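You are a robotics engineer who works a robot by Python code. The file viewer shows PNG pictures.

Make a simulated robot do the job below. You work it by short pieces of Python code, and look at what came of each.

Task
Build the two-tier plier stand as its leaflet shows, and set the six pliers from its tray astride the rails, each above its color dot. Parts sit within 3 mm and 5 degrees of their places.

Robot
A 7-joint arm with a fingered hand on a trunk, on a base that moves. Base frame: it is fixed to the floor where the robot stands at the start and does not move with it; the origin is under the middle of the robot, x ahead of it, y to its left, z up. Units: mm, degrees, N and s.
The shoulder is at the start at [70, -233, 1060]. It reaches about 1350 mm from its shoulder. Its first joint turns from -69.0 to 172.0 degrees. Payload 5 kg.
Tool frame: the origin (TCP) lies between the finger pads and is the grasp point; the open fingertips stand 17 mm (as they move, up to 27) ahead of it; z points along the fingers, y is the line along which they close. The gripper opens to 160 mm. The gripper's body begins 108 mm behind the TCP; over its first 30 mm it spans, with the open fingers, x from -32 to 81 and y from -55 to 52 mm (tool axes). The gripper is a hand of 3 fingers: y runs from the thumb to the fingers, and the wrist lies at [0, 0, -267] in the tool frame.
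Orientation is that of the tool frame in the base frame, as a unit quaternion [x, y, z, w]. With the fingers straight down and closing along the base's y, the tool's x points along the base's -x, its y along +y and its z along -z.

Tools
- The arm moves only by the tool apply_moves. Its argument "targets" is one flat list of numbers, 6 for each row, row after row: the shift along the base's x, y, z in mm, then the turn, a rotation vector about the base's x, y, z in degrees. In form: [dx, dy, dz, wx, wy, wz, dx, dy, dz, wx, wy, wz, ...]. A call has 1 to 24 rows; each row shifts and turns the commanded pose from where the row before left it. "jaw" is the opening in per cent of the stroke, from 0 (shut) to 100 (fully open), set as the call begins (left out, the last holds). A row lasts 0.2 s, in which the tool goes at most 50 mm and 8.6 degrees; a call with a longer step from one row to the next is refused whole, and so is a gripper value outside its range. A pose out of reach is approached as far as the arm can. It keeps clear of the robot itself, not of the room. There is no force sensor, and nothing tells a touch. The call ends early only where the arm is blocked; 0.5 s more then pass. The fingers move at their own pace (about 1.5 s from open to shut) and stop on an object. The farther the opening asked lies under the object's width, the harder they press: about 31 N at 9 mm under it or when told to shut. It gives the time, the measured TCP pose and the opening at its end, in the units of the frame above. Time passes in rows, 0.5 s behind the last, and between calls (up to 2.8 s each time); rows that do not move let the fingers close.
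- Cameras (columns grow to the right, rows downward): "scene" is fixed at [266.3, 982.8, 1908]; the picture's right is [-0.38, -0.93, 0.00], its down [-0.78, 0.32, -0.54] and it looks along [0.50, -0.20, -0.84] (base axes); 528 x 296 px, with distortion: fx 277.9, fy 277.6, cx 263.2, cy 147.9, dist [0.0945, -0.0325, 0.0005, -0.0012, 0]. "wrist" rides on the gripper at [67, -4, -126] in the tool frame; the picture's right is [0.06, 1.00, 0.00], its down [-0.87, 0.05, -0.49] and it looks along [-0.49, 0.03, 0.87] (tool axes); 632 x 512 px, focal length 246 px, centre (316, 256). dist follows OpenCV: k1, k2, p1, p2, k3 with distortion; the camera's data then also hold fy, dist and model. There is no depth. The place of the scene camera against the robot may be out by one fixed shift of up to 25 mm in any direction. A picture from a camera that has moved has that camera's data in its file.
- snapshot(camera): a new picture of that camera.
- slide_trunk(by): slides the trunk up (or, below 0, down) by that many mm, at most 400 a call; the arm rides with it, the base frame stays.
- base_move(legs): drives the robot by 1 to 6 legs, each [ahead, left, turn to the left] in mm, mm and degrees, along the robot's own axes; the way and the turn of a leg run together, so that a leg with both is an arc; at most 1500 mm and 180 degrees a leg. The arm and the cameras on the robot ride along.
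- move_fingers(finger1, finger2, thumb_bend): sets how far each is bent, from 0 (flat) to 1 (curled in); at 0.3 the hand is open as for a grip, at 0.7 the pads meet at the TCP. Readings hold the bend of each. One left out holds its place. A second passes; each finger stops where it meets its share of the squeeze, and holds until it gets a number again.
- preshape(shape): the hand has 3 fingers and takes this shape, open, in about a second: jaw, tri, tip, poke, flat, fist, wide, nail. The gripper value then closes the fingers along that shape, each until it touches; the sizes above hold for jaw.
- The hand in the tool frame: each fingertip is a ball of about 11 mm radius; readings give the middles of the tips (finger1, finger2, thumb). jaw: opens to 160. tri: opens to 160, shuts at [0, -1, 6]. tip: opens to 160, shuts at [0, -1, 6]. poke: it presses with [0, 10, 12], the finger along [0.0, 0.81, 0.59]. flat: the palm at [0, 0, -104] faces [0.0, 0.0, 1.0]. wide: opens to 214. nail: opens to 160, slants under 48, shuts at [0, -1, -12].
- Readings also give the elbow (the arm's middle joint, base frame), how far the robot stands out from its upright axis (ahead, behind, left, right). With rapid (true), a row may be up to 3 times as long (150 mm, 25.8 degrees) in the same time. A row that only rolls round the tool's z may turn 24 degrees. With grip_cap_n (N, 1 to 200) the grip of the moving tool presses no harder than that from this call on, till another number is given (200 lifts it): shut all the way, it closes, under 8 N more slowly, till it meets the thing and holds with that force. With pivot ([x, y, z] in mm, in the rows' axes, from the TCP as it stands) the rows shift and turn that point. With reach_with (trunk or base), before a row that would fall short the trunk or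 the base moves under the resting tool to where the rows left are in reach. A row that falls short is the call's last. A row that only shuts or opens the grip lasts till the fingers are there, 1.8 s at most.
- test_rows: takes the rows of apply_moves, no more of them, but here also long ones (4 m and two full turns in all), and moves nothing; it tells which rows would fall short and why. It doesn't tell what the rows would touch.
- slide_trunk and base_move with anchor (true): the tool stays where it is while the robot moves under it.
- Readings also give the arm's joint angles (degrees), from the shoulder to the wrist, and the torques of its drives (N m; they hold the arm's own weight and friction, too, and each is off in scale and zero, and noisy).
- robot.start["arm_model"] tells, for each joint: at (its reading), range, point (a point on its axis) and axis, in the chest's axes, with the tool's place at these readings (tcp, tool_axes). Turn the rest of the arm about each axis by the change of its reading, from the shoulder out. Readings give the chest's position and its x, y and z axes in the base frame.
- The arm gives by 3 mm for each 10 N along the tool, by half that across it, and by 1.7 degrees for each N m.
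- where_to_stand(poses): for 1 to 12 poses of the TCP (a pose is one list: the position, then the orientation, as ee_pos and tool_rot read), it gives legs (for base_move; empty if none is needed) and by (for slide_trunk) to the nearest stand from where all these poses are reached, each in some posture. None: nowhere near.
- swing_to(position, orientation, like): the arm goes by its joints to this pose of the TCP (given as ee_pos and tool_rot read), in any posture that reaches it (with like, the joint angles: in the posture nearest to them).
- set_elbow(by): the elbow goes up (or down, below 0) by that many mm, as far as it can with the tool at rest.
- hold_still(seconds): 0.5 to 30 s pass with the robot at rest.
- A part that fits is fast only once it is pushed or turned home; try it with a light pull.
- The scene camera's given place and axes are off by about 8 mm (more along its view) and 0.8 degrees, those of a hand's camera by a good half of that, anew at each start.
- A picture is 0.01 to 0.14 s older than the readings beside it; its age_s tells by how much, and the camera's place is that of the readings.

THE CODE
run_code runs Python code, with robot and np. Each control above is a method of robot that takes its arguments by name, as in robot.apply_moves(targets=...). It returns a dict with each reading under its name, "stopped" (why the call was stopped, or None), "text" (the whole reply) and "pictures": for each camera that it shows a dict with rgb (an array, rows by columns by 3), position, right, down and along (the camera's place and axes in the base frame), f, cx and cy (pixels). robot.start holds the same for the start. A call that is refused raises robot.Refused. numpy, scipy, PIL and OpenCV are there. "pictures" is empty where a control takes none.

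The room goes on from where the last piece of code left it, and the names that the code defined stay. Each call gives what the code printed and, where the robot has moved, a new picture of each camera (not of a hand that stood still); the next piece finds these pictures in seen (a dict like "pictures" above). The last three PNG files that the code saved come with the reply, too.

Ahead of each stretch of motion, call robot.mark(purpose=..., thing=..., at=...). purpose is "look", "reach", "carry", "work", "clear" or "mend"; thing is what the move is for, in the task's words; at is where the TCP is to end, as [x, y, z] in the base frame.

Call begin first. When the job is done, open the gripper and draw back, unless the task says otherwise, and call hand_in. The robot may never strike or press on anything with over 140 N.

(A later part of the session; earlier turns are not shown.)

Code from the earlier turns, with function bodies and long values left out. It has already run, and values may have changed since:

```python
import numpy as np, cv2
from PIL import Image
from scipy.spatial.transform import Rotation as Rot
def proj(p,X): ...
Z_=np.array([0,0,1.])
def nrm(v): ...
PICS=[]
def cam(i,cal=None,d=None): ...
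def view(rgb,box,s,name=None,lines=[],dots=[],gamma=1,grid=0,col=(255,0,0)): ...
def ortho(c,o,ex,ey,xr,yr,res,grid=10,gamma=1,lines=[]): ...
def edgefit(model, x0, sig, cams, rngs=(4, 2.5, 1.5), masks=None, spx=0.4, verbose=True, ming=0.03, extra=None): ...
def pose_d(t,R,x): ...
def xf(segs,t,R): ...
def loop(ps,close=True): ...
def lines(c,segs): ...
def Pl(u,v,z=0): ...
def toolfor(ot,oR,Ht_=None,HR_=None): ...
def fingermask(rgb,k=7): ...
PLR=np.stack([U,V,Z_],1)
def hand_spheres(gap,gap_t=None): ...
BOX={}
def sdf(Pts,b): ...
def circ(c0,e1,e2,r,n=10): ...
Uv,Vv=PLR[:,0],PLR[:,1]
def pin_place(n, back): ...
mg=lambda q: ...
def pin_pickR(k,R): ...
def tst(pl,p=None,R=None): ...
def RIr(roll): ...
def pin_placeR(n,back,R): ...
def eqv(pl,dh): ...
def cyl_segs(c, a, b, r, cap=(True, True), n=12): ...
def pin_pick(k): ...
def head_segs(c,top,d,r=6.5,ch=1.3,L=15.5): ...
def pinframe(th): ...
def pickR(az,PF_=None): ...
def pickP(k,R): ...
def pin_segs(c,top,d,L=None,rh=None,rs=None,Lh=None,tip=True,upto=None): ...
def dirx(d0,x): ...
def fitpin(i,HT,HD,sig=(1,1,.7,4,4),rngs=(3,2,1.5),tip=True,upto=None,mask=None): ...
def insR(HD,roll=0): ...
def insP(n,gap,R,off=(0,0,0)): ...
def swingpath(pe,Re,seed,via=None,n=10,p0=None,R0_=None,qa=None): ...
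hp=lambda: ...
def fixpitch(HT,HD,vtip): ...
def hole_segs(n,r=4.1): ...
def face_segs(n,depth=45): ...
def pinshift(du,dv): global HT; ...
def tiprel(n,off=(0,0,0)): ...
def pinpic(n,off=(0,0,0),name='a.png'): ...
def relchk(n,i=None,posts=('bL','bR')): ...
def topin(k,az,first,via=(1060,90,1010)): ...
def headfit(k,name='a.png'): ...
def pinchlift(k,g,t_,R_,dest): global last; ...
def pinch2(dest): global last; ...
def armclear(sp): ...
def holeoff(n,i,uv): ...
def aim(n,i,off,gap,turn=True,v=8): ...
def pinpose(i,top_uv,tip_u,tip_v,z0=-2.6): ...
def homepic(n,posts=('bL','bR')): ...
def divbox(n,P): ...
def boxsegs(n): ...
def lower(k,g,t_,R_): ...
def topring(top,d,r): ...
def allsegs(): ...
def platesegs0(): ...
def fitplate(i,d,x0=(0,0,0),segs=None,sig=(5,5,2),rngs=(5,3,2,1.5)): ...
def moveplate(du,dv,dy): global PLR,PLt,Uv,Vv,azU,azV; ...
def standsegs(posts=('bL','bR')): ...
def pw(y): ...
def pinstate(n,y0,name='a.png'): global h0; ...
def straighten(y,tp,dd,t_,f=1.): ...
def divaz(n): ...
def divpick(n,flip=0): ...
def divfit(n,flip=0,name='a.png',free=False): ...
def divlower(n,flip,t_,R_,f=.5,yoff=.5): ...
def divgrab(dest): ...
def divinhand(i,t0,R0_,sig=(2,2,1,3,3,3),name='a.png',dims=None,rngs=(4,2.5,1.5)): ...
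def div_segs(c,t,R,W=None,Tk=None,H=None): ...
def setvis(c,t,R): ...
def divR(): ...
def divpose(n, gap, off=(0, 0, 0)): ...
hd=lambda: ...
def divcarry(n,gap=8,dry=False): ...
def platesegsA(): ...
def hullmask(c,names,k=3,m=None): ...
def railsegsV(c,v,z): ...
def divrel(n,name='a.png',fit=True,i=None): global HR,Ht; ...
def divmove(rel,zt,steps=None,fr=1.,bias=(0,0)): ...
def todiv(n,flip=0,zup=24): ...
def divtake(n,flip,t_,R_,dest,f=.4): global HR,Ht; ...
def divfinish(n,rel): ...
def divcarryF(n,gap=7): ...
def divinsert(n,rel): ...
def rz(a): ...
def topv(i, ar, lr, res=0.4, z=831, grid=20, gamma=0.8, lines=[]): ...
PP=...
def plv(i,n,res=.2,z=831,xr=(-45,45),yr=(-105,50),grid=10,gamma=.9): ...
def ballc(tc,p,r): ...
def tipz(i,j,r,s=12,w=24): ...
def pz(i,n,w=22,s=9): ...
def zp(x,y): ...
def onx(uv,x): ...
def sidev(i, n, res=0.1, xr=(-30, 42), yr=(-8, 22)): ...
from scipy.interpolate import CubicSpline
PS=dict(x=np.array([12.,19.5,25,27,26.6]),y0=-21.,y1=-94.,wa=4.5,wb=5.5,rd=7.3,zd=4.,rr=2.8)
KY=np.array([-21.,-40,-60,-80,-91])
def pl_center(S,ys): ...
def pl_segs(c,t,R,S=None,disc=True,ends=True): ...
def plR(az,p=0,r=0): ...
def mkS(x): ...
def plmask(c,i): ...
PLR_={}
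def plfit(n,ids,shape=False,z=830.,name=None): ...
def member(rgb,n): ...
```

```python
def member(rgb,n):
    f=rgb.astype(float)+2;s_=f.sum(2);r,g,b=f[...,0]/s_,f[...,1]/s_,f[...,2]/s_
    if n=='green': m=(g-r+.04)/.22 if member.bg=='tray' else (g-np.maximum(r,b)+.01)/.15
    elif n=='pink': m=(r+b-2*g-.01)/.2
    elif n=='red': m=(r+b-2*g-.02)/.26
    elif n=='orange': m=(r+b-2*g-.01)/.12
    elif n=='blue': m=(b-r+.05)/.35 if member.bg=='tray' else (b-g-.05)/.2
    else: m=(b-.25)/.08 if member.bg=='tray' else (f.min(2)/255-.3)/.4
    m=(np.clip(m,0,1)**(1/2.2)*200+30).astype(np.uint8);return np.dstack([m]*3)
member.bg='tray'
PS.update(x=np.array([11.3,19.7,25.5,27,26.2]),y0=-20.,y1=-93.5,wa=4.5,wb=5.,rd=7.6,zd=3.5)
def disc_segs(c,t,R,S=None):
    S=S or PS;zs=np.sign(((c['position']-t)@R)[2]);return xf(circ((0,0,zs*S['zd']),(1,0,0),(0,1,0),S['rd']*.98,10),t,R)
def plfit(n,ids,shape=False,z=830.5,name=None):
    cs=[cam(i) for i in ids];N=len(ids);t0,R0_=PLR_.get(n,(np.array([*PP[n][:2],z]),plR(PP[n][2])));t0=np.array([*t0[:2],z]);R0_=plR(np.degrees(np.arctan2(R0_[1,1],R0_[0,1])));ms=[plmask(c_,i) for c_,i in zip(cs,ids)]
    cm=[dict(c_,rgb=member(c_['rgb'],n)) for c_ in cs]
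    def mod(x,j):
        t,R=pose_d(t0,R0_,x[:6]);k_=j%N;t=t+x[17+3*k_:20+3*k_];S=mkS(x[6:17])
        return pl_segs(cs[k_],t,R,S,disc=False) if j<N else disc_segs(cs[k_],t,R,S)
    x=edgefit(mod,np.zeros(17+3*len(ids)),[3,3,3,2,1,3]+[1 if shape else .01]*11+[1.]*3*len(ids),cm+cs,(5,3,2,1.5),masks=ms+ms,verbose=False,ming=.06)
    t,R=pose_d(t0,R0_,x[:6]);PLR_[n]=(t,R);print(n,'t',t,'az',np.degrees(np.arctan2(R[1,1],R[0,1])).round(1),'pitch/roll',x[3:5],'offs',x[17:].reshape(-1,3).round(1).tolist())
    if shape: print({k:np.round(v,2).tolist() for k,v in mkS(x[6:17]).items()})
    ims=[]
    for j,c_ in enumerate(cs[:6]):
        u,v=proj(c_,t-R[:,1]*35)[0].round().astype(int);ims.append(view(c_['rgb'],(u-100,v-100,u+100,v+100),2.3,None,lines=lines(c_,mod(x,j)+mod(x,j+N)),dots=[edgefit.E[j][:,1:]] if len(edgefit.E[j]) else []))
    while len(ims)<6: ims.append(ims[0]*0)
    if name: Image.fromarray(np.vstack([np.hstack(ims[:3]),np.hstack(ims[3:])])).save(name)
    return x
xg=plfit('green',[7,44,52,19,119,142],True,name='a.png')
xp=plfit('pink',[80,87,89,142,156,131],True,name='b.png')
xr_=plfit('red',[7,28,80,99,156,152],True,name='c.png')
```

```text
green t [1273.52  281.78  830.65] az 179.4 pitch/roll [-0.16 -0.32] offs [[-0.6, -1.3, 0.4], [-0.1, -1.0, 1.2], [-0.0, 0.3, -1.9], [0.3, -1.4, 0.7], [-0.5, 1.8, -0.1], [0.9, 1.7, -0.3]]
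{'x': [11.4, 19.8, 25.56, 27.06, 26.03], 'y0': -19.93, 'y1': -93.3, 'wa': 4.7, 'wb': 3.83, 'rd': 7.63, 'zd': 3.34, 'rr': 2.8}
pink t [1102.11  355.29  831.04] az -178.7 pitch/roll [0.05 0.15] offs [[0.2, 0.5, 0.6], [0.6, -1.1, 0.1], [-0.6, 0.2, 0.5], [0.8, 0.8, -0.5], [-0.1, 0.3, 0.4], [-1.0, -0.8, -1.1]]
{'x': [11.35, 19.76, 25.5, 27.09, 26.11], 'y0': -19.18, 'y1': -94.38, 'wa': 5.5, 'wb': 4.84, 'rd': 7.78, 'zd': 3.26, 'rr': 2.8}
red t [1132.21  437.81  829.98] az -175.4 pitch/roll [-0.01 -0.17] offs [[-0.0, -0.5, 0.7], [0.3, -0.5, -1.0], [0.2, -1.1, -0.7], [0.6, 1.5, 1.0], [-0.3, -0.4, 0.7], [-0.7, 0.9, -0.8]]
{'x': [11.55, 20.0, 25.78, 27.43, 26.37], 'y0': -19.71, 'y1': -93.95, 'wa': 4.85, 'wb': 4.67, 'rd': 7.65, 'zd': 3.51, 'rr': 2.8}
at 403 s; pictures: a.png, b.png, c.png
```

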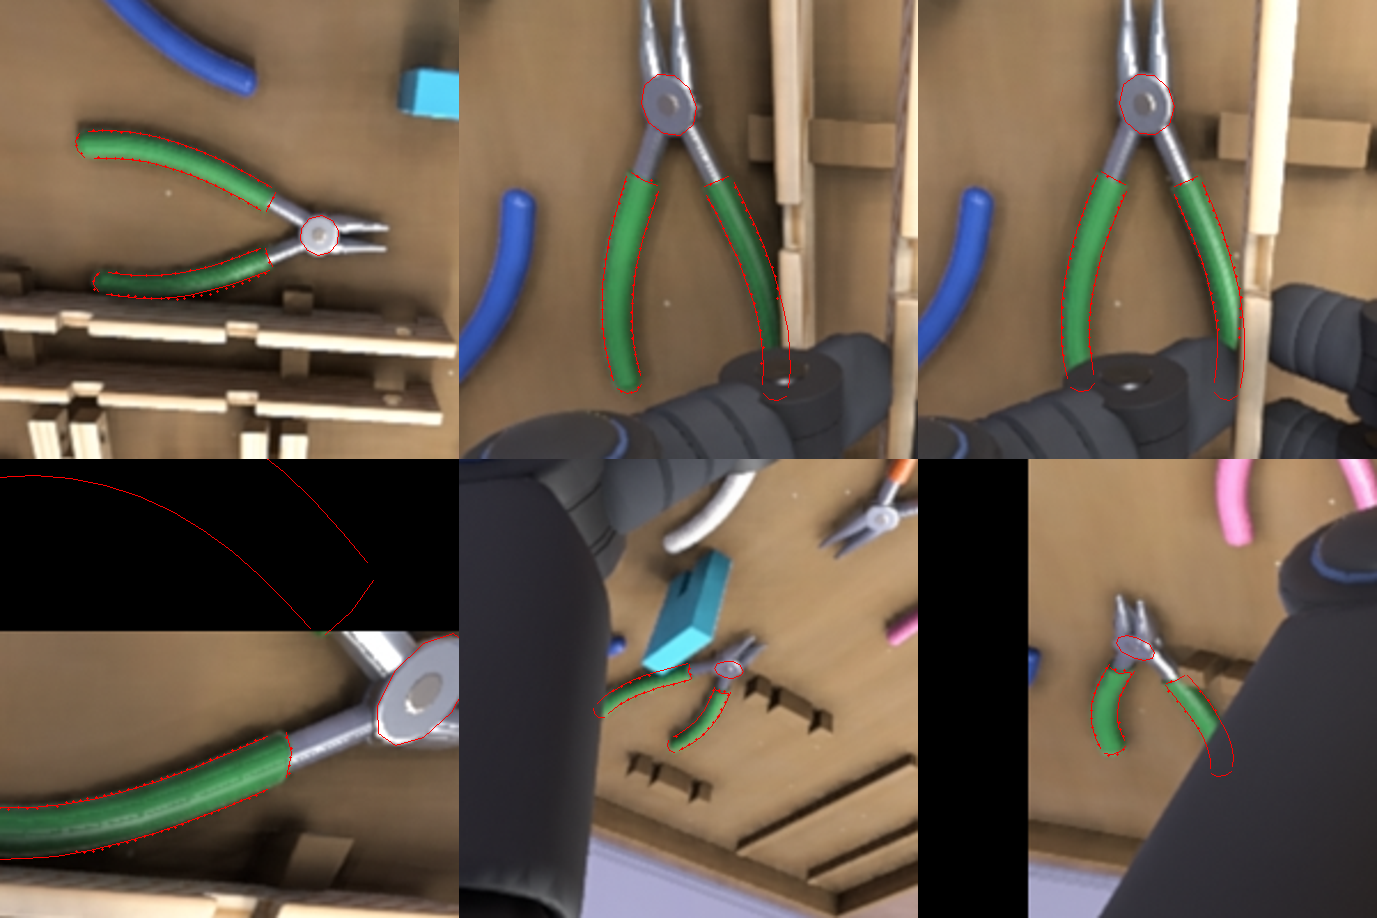

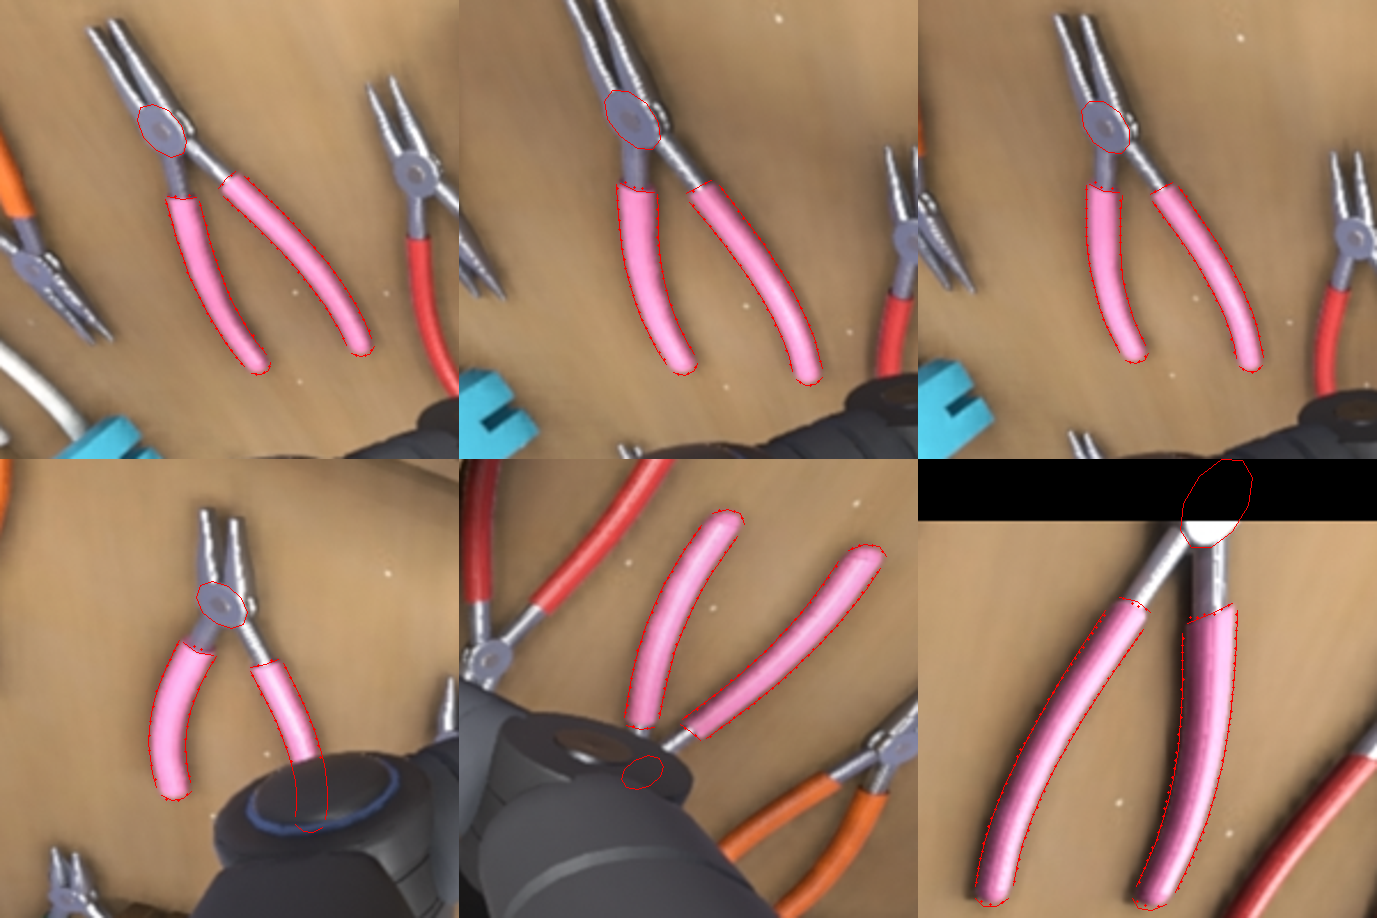

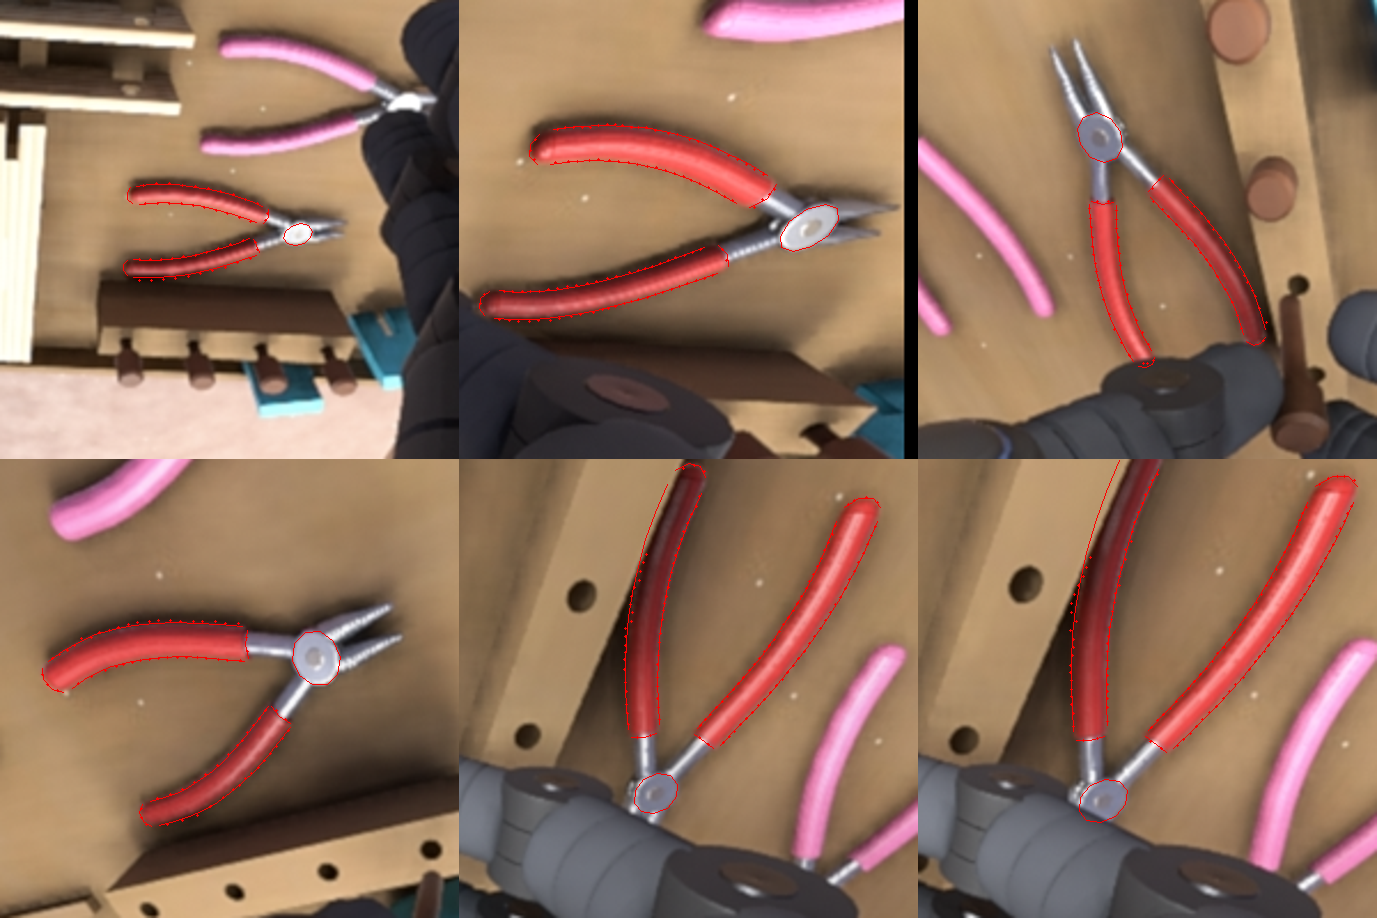

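```python
PS.update(x=np.array([11.4,19.8,25.6,27.15,26.15]),y0=-19.7,y1=-93.6,wa=4.75,wb=4.4,rd=7.65,zd=3.4)
_=plfit('white',[7,68,127,131,130,119],name='a.png')
_=plfit('orange',[7,68,127,131,116,119],name='b.png')
PP['blue']=(1381,170,-21)
_=plfit('blue',[7,52,44,131,127,42],name='c.png')
for n in ('green','pink','red'): print(n,PLR_[n][0])
```

```text
white t [1125.15  190.38  834.67] az 173.1 pitch/roll [ 1.59 -2.91] offs [[2.2, 0.6, -0.0], [-2.9, -1.9, -1.6], [1.1, 0.8, 0.6], [-0.4, 0.2, 1.5], [0.9, -0.1, 0.2], [-0.8, 0.4, -0.2]]
orange t [1134.5   263.23  830.55] az -0.2 pitch/roll [ 0.07 -0.42] offs [[1.9, 0.3, 1.8], [-1.5, -1.8, -1.1], [0.8, 0.4, -1.6], [-0.5, -0.4, -0.6], [-0.7, 0.7, 1.0], [-0.0, 0.8, 0.5]]
blue t [1376.87  172.01  829.89] az -20.8 pitch/roll [ 0.37 -0.3 ] offs [[-0.2, 0.5, -0.5], [0.1, -0.0, 0.6], [0.4, -0.0, 1.0], [-0.7, -0.3, -0.6], [0.2, 0.4, -0.3], [-0.1, -0.3, -0.4]]
green [1273.52  281.78  830.65]
pink [1102.11  355.29  831.04]
red [1132.21  437.81  829.98]
at 403 s; pictures: a.png, b.png, c.png
```

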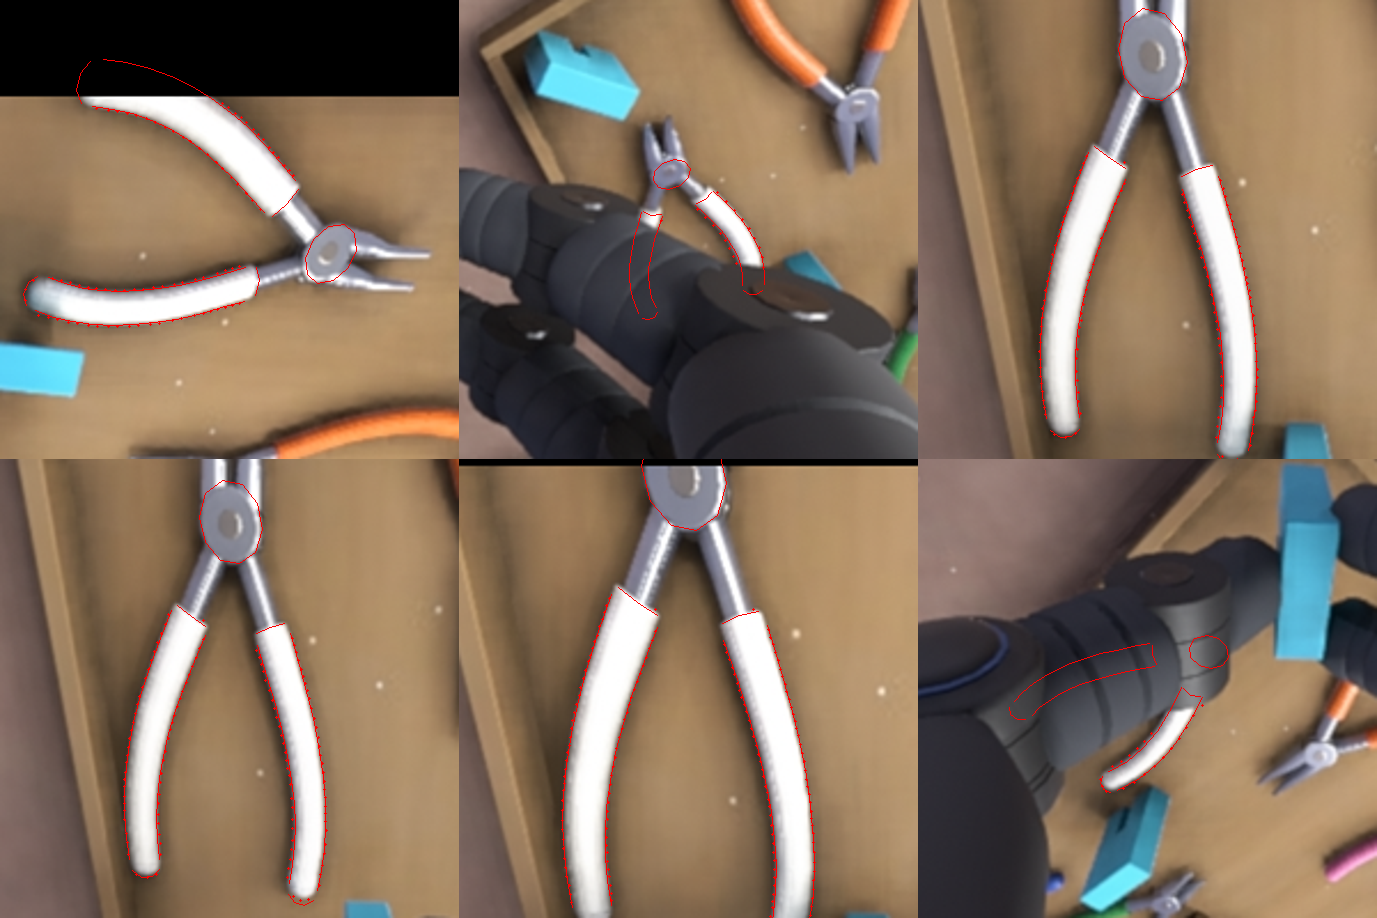

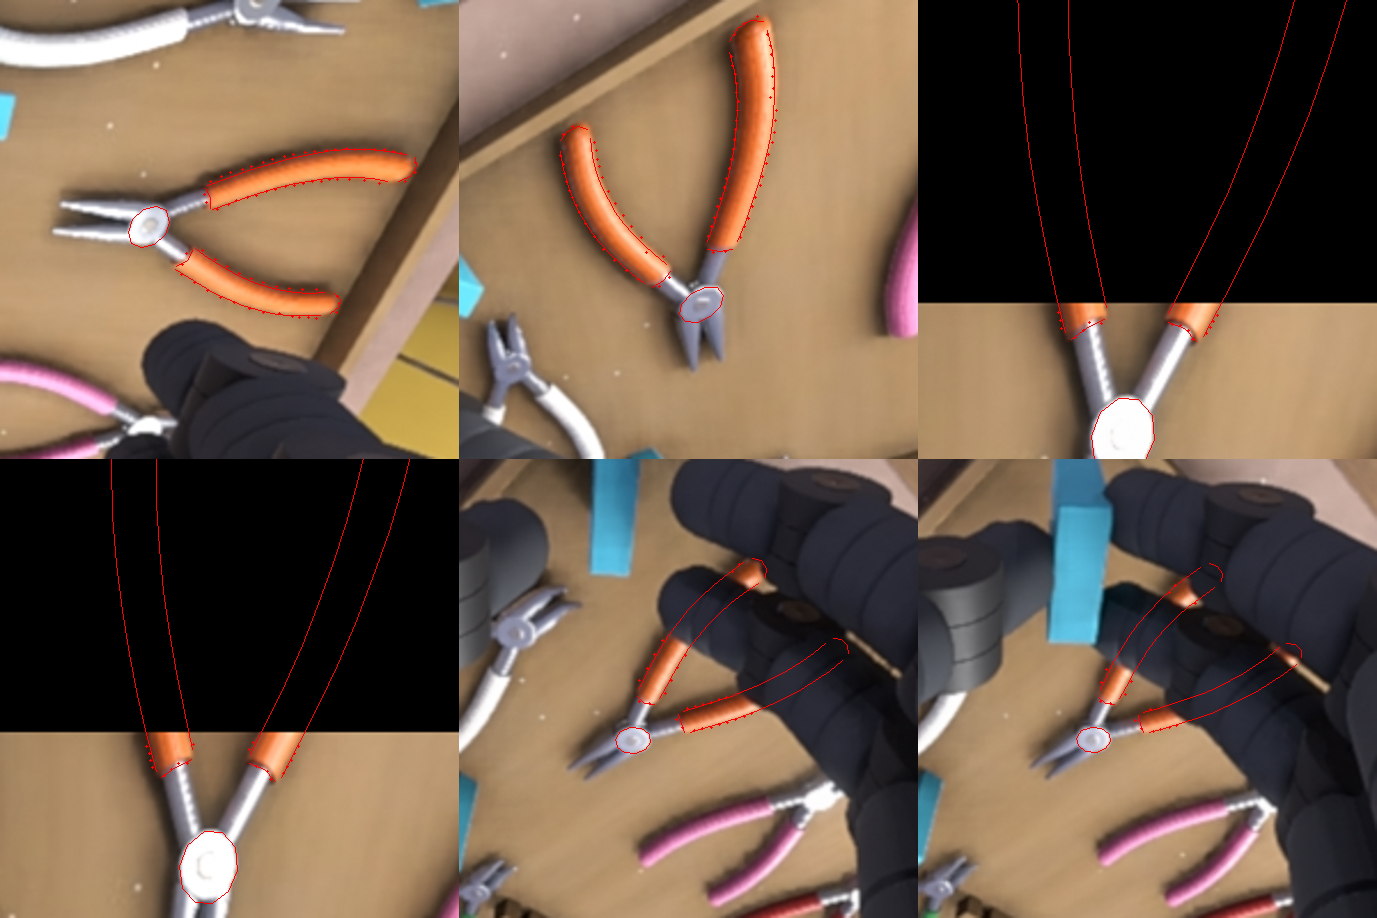

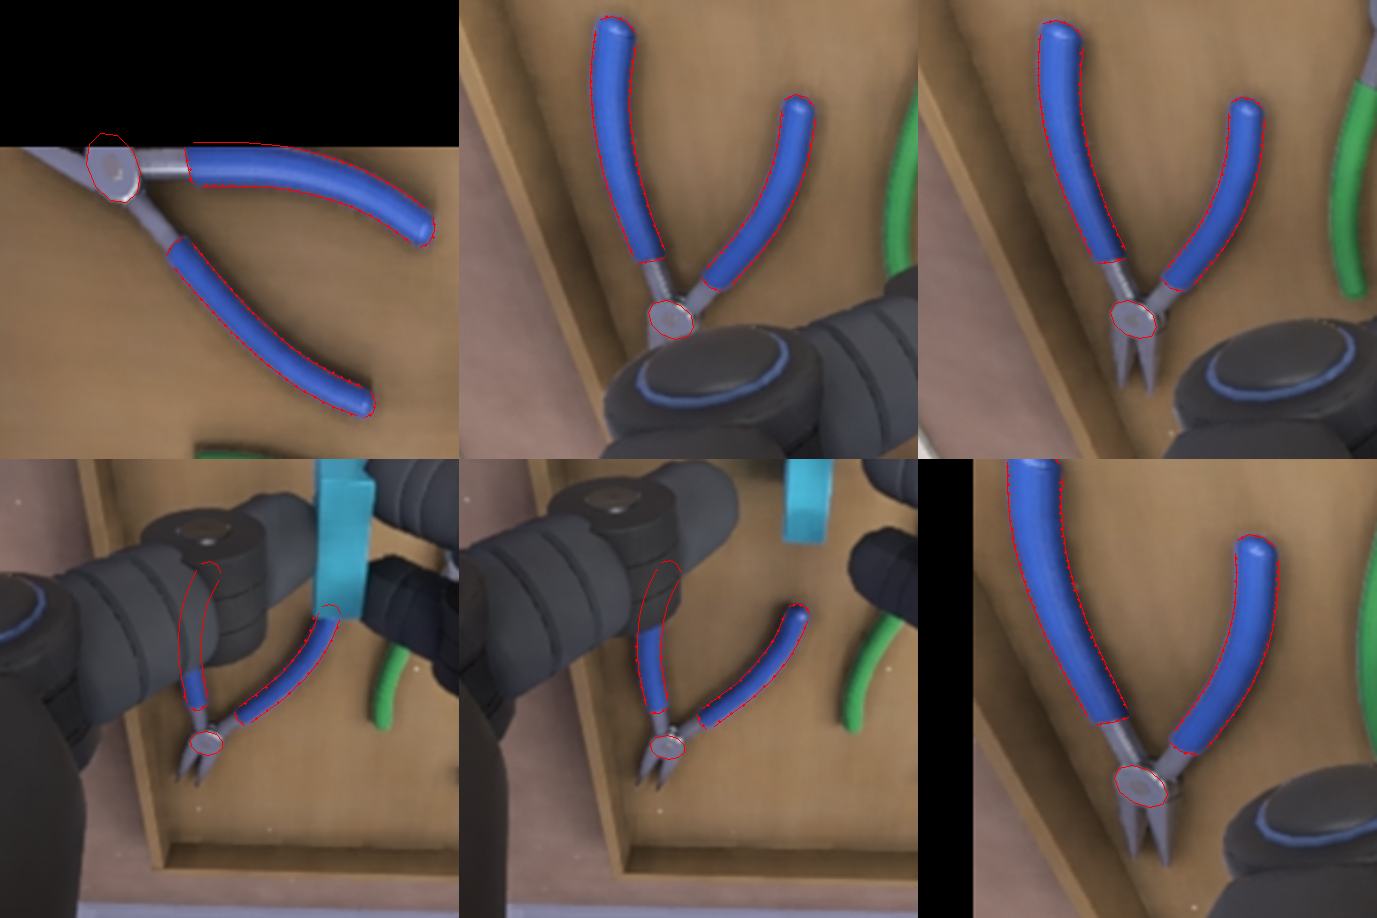

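```python
PLR_['white']=(np.array([1124.,190.5,830.5]),plR(173.3))
for n in PLR_: t,R=PLR_[n];PLR_[n]=(np.array([*t[:2],830.5]),plR(np.degrees(np.arctan2(R[1,1],R[0,1]))))
JL=dict(red=27,green=28,pink=31,white=34,orange=38,blue=33)
def hs2(y1,y2,yt):
    S=[]
    def chain(ps,rs):
        for (a,b,ra_,rb) in zip(ps[:-1],ps[1:],rs[:-1],rs[1:]):
            for s_ in np.linspace(0,1,6): S.append((*(np.array(a)*(1-s_)+np.array(b)*s_),ra_*(1-s_)+rb*s_))
    I=np.interp
    for x,y in((15,y1),(-15,y2)):
        K=[0,14.5,39,89.5];chain([(x,y,6.2),(x,I(y,K,[21,32.3,50.5,84.4]),I(y,K,[-12,-14.2,-15.5,-20])),(x,I(y,K,[42,50,62.8,72]),I(y,K,[-47,-48.3,-52,-57])),(x,41,-104)],[10.3,12.5,14,15])
    K=[0,14.4,53,91.6];y=-yt;chain([(0,yt,4.6),(0,-I(y,K,[18,27.3,49.6,87.5]),I(y,K,[-14,-16.5,-18,-19])),(0,-I(y,K,[47,54,69,71.5]),I(y,K,[-47,-48.5,-54,-55.5])),(0,-41,-104)],[11.3,13.5,15.5,16])
    return np.vstack([S,hand_spheres(20)[45:]])
def pl_spheres(n):
    ys=np.linspace(-22,-89.5,14);xs,_=pl_center(PS,ys);S=[(sg*x,y,0,4.6) for sg in(1,-1) for x,y in zip(xs,ys)]
    S+=[(sg*x,y,0,3.3) for sg in(1,-1) for x,y in((4.5,-7),(6.7,-11),(9,-15.5))]+[(4*np.cos(a),4*np.sin(a),0,3.7) for a in np.arange(6)*np.pi/3]
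    S+=[(sg*4.5,y,(max(0,y-18)*.6 if n=='white' else 0),3.2-1.5*y/JL[n]) for sg in(1,-1) for y in np.linspace(9,JL[n]-1,5)]
    return np.array(S,float)
def wsp(S,t,R): return np.c_[t+S[:,:3]@R.T,S[:,3]]
PSLOT=dict(white=(-66.1,42,144),blue=(0,42,144),red=(66.1,42,144),pink=(-66.1,-42,106),green=(0,-42,106),orange=(66.1,-42,106))
def hangR(): return np.stack([-Vv,PLR[:,2],-Uv],1)
print(np.linalg.det(hangR()))
def hangpose(n,up=0): return Pl(*PSLOT[n])+Z_*(9.5+up),hangR()
YT,YF=-14.2,14.1
def grip(case,th,shift=0,zb=7.5,yw=-3.8):
    # plier pose in the tool frame
    xs=15 if case=='A' else -15;pf=np.array([xs,YF+shift,6.2]);pt=np.array([0,YT+shift,4.6]);el=nrm((pf-pt)*[1,1,0]);X=el if case=='A' else -el
    zt=np.array([0,0,1.]);hh=np.cross(-zt,X);th=np.radians(th)
    Y=hh*np.cos(th)-zt*np.sin(th);R=np.stack([X,Y,np.cross(X,Y)],1);pc=(pf+pt)/2+el*.4
    return pc-R@np.array([0,yw,zb]),R
def handS(case,D,op=0,shift=0): return hs2(YF+shift+(op if case=='A' else D),YF+shift+(D if case=='A' else op),YT+shift-op)
def clr(poses,S,obs={},skip=(),lim=15):
    out={}
    for k,(p,R) in enumerate(poses):
        Pts=p+S[:,:3]@R.T
        for n,b in list(BOX.items())+list(obs.items()):
            if n in skip: continue
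            d=sdf(Pts,b)-S[:,3] if isinstance(b,tuple) else (np.linalg.norm(Pts[:,None]-b[None,:,:3],axis=2)-b[None,:,3]).min(1)-S[:,3]
            j=d.argmin()
            if n not in out or d[j]<out[n][0]: out[n]=(round(float(d[j]),1),k,S[j,:3].round().astype(int).tolist())
    return {n:v for n,v in sorted(out.items(),key=lambda kv:kv[1][0]) if v[0]<lim}
print({k:(v[0].round(),v[2]) for k,v in BOX.items()})
ORD=['red','blue','white','orange','green','pink']
for case in 'AB':
  for th in (25,35,45):
    gt,gR=grip(case,th)
    for k,n in enumerate(ORD):
        obs={m:wsp(pl_spheres(m),*hangpose(m)) for m in ORD[:k]}
        o=clr([toolfor(*hangpose(n),gt,gR)],handS(case,35,6),obs,lim=8);print(case,th,n,{a:(b[0],b[2]) for a,b in o.items()})
```

```text
1.0
{'table': (array([1248.,  280.,  801.]), array([272.5 , 920.  ,  21.25])), 'rightwall': (array([ 800., -698., 1250.]), array([ 800. ,   52.5, 1250. ])), 'plate': (array([1125., -356.,  836.]), array([130. ,  80. ,  13.5])), 'strip': (array([1203., -326.,  840.]), array([130. ,   3. ,  17.5])), 'leaflet': (array([1395., -172.,  951.]), array([  3. , 217.5, 152.5])), 'tray': (array([1249.,  340.,  832.]), array([224. , 210.5,   9.5])), 'bR': (array([1200., -434.,  921.]), array([ 7., 15., 72.])), 'bL': (array([1130., -247.,  921.]), array([ 7., 15., 72.])), 'fR': (array([1121., -464.,  902.]), array([ 7., 15., 53.])), 'backwall': (array([1569.,  300., 1250.]), array([  31., 1200., 1250.])), 'fL': (array([1051., -277.,  902.]), array([ 7., 15., 53.])), 'rB': (array([1165., -341.,  978.]), array([120.,   3.,  15.])), 'rF': (array([1086., -370.,  940.]), array([120.,   3.,  15.])), 'pfL': (array([1050., -277.,  945.]), array([ 7., 29.,  7.])), 'holder': (array([1166.,  499.,  842.]), array([69.75, 12.25, 16.5 ])), 'pfR':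 (array([1120., -464.,  945.]), array([ 7., 29.,  7.])), 'pbL': (array([1129., -248.,  983.]), array([ 7., 29.,  7.])), 'pbR': (array([1199., -435.,  983.]), array([ 7., 29.,  7.])), 'DBR': (array([1176., -372.,  989.]), array([ 6. , 18. , 21.8])), 'DBL': (array([1153., -310.,  989.]), array([ 6. , 18. , 21.8])), 'DFR': (array([1098., -402.,  951.]), array([ 6. , 18. , 21.8])), 'DFL': (array([1074., -339.,  951.]), array([ 6. , 18. , 21.8]))}
A 25 red {'DBR': (-0.3, [0, -29, -12]), 'DBL': (0.1, [-15, 46, -94]), 'rB': (7.8, [15, 20, 6])}
A 25 blue {'pbL': (-6.8, [-15, 50, -84]), 'DBL': (-0.1, [0, -29, -12]), 'bL': (4.5, [-15, 50, -84]), 'rB': (7.8, [15, 20, 6])}
A 25 white {'pbL': (-4.3, [15, 33, -10]), 'bL': (4.5, [15, 30, -6]), 'rB': (7.8, [15, 20, 6])}
A 25 orange {'DFR': (-0.3, [0, -29, -12]), 'DFL': (0.1, [-15, 46, -94]), 'DBR': (0.4, [0, -56, -49]), 'rF': (7.8, [15, 20, 6]), 'DBL': (7.9, [0, -44, -93])}
A 25 green {'pfL': (-6.8, [-15, 50, -84]), 'DFL': (-0.1, [0, -29, -12]), 'DBL': (0.1, [0, -56, -49]), 'fL': (4.5, [-15, 50, -84]), 'rF': (7.8, [15, 20, 6])}
A 25 pink {'pbL': (-6.2, [0, -51, -43]), 'pfL': (-4.3, [15, 33, -10]), 'bL': (3.9, [0, -56, -49]), 'fL': (4.5, [15, 30, -6]), 'rF': (7.8, [15, 20, 6])}
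A 35 red {'DBR': (1.2, [15, 30, -6]), 'DBL': (1.5, [-15, 50, -84]), 'rB': (7.9, [15, 20, 6])}
A 35 blue {'pbL': (0.8, [-15, 60, -63]), 'DBL': (1.4, [15, 30, -6]), 'rB': (7.9, [15, 20, 6])}
A 35 white {'pbL': (-1.4, [-15, 54, -7]), 'bL': (5.0, [15, 27, -2]), 'rB': (7.9, [15, 20, 6])}
A 35 orange {'DBR': (-2.9, [0, -56, -49]), 'DFR': (1.2, [15, 30, -6]), 'DFL': (1.5, [-15, 50, -84]), 'rF': (7.9, [15, 20, 6])}
A 35 green {'DBL': (-3.0, [0, -56, -49]), 'pfL': (0.8, [-15, 60, -63]), 'DFL': (1.4, [15, 30, -6]), 'rF': (7.9, [15, 20, 6])}
A 35 pink {'pbL': (-3.0, [0, -46, -36]), 'pfL': (-1.4, [-15, 54, -7]), 'fL': (5.0, [15, 27, -2]), 'bL': (6.2, [0, -56, -49]), 'rF': (7.9, [15, 20, 6])}
A 45 red {'DBR': (1.4, [15, 30, -6]), 'rB': (7.9, [15, 20, 6])}
A 45 blue {'DBL': (1.6, [15, 30, -6]), 'rB': (7.9, [15, 20, 6])}
A 45 white {'pbL': (-4.0, [-15, 52, -3]), 'bL': (5.6, [15, 27, -2]), 'rB': (7.9, [15, 20, 6])}
A 45 orange {'DBR': (-2.8, [0, -56, -49]), 'DFR': (1.4, [15, 30, -6]), 'rF': (7.9, [15, 20, 6])}
A 45 green {'DBL': (-2.8, [0, -56, -49]), 'DFL': (1.6, [15, 30, -6]), 'rF': (7.9, [15, 20, 6])}
A 45 pink {'pfL': (-4.0, [-15, 52, -3]), 'pbL': (-0.4, [0, -46, -36]), 'fL': (5.6, [15, 27, -2]), 'rF': (7.9, [15, 20, 6])}
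B 25 red {'pbL': (-10.3, [66, 7, -124]), 'bL': (-1.3, [66, 7, -124]), 'DBR': (-0.3, [0, -29, -12]), 'DBL': (0.1, [15, 46, -94]), 'rB': (5.5, [48, 7, -124])}
B 25 blue {'pbL': (-5.7, [15, 50, -84]), 'DBL': (-0.1, [0, -29, -12]), 'bL': (4.5, [15, 50, -84]), 'rB': (7.8, [-15, 20, 6])}
B 25 white {'pbL': (-3.4, [-15, 33, -10]), 'bL': (4.5, [-15, 30, -6]), 'rB': (7.8, [-15, 20, 6])}
B 25 orange {'pfL': (-10.3, [66, 7, -124]), 'blue': (-4.3, [15, 62, -38]), 'fL': (-1.3, [66, 7, -124]), 'DFR': (-0.3, [0, -29, -12]), 'DFL': (0.1, [15, 46, -94]), 'rF': (5.5, [48, 7, -124]), 'DBL': (7.8, [-15, 46, -82])}
B 25 green {'pfL': (-5.7, [15, 50, -84]), 'white': (-4.3, [15, 62, -38]), 'pbL': (-4.2, [-15, 46, -82]), 'DFL': (-0.1, [0, -29, -12]), 'fL': (4.5, [15, 50, -84]), 'rF': (7.8, [-15, 20, 6])}
B 25 pink {'pfL': (-3.4, [-15, 33, -10]), 'fL': (4.5, [-15, 30, -6]), 'pbL': (4.9, [-15, 46, -35]), 'rF': (7.8, [-15, 20, 6])}
B 35 red {'DBR': (1.2, [-15, 30, -6]), 'DBL': (1.5, [15, 50, -84]), 'rB': (7.9, [-15, 20, 6])}
B 35 blue {'DBL': (1.4, [-15, 30, -6]), 'pbL': (2.4, [15, 60, -63]), 'rB': (7.9, [-15, 20, 6])}
B 35 white {'pbL': (-0.6, [-15, 33, -10]), 'bL': (5.0, [-15, 27, -2]), 'rB': (7.9, [-15, 20, 6])}
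B 35 orange {'blue': (-1.9, [15, 62, -38]), 'DFR': (1.2, [-15, 30, -6]), 'DFL': (1.5, [15, 50, -84]), 'rF': (7.9, [-15, 20, 6])}
B 35 green {'white': (-1.9, [15, 62, -38]), 'pbL': (-0.0, [-15, 46, -82]), 'DFL': (1.4, [-15, 30, -6]), 'pfL': (2.4, [15, 60, -63]), 'rF': (7.9, [-15, 20, 6])}
B 35 pink {'pfL': (-0.6, [-15, 33, -10]), 'pbL': (0.4, [-15, 46, -35]), 'fL': (5.0, [-15, 27, -2]), 'rF': (7.9, [-15, 20, 6])}
B 45 red {'DBR': (1.4, [-15, 30, -6]), 'rB': (7.9, [-15, 20, 6])}
B 45 blue {'DBL': (1.6, [-15, 30, -6]), 'rB': (7.9, [-15, 20, 6])}
B 45 white {'pbL': (-2.6, [15, 51, 2]), 'bL': (5.6, [-15, 27, -2]), 'rB': (7.9, [-15, 20, 6])}
B 45 orange {'blue': (0.2, [15, 60, -31]), 'DFR': (1.4, [-15, 30, -6]), 'DBL': (7.8, [15, 65, -53]), 'rF': (7.9, [-15, 20, 6])}
B 45 green {'pbL': (-1.8, [15, 60, -63]), 'white': (0.2, [15, 60, -31]), 'DFL': (1.6, [-15, 30, -6]), 'rF': (7.9, [-15, 20, 6])}
B 45 pink {'pfL': (-2.6, [15, 51, 2]), 'pbL': (-1.8, [-15, 46, -35]), 'fL': (5.6, [-15, 27, -2]), 'rF': (7.9, [-15, 20, 6])}
at 403 s; pictures: none, as the robot has not moved
```

```python
ims=[topv(i,(1320,1480),(120,210),.2,z=z,grid=10) for i,z in ((131,841),(131,826.3),(44,841))]
Image.fromarray(np.hstack(ims)).save('a.png')
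```

```text
at 403 s; pictures: a.png
```

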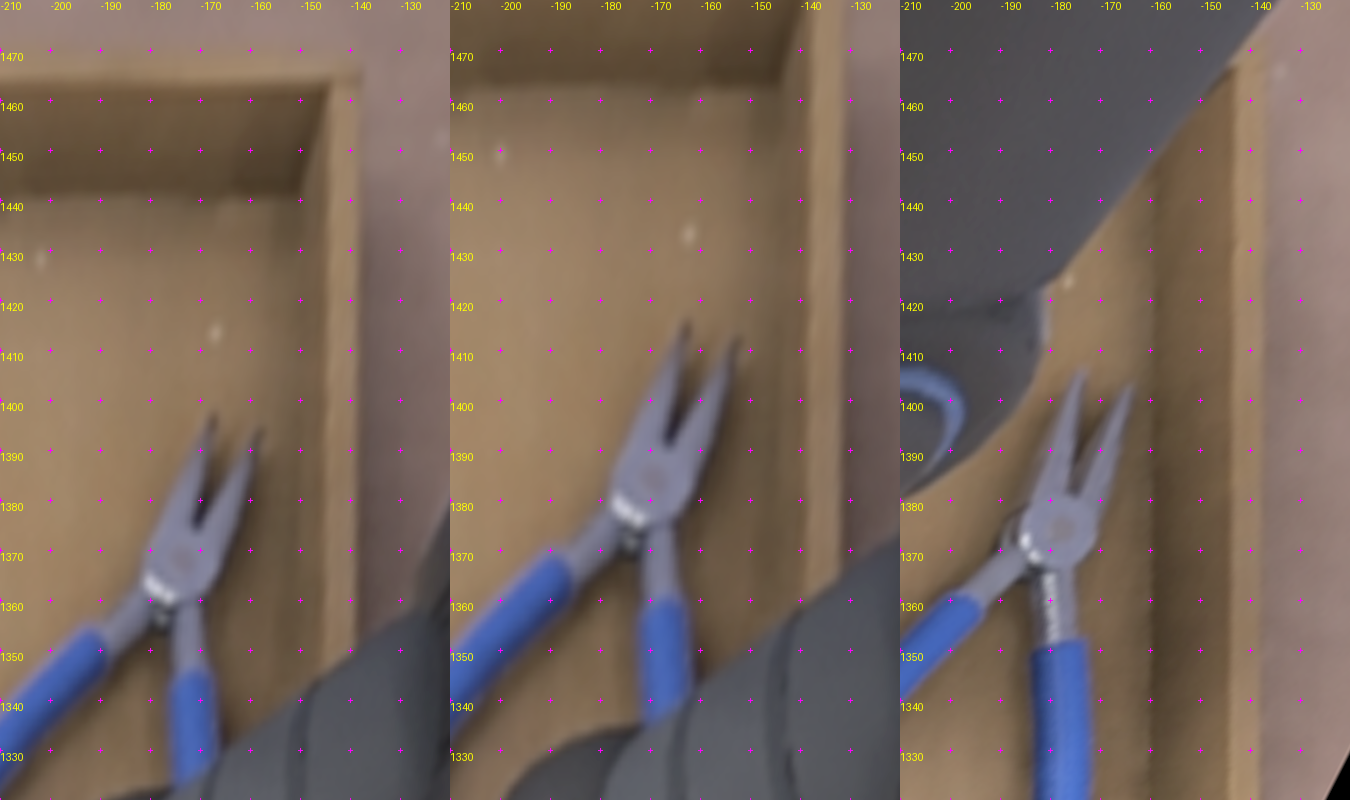

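```python
ims=[topv(i,(1240,1320),(265,375),.17,z=z,grid=10,gamma=.7) for i,z in ((52,826.3),(52,836.3),(119,826.3),(142,826.3))]
Image.fromarray(np.vstack([np.hstack(ims[:2]),np.hstack(ims[2:])])).save('a.png')
for i in (52,119,142,68,89,7): print(i,cam(i)['position'])
c_=cam(68);u,v=proj(c_,np.array([1280,325,831.]))[0].round().astype(int);a_=view(c_['rgb'],(u-45,v-45,u+45,v+45),7,None,gamma=.7,grid=10)
c_=cam(142);u,v=proj(c_,np.array([1280,315,831.]))[0].round().astype(int);b_=view(c_['rgb'],(u-45,v-45,u+45,v+45),7,None,gamma=.7,grid=10)
Image.fromarray(np.hstack([a_,b_])).save('b.png')
```

```text
52 [1275.89  313.23 1015.23]
119 [1008.84  129.47 1023.17]
142 [ 998.91  487.11 1021.78]
68 [ 952.55  167.71 1086.12]
89 [1054.46  497.9  1032.29]
7 [1276.14  230.2  1065.86]
at 403 s; pictures: a.png, b.png
```

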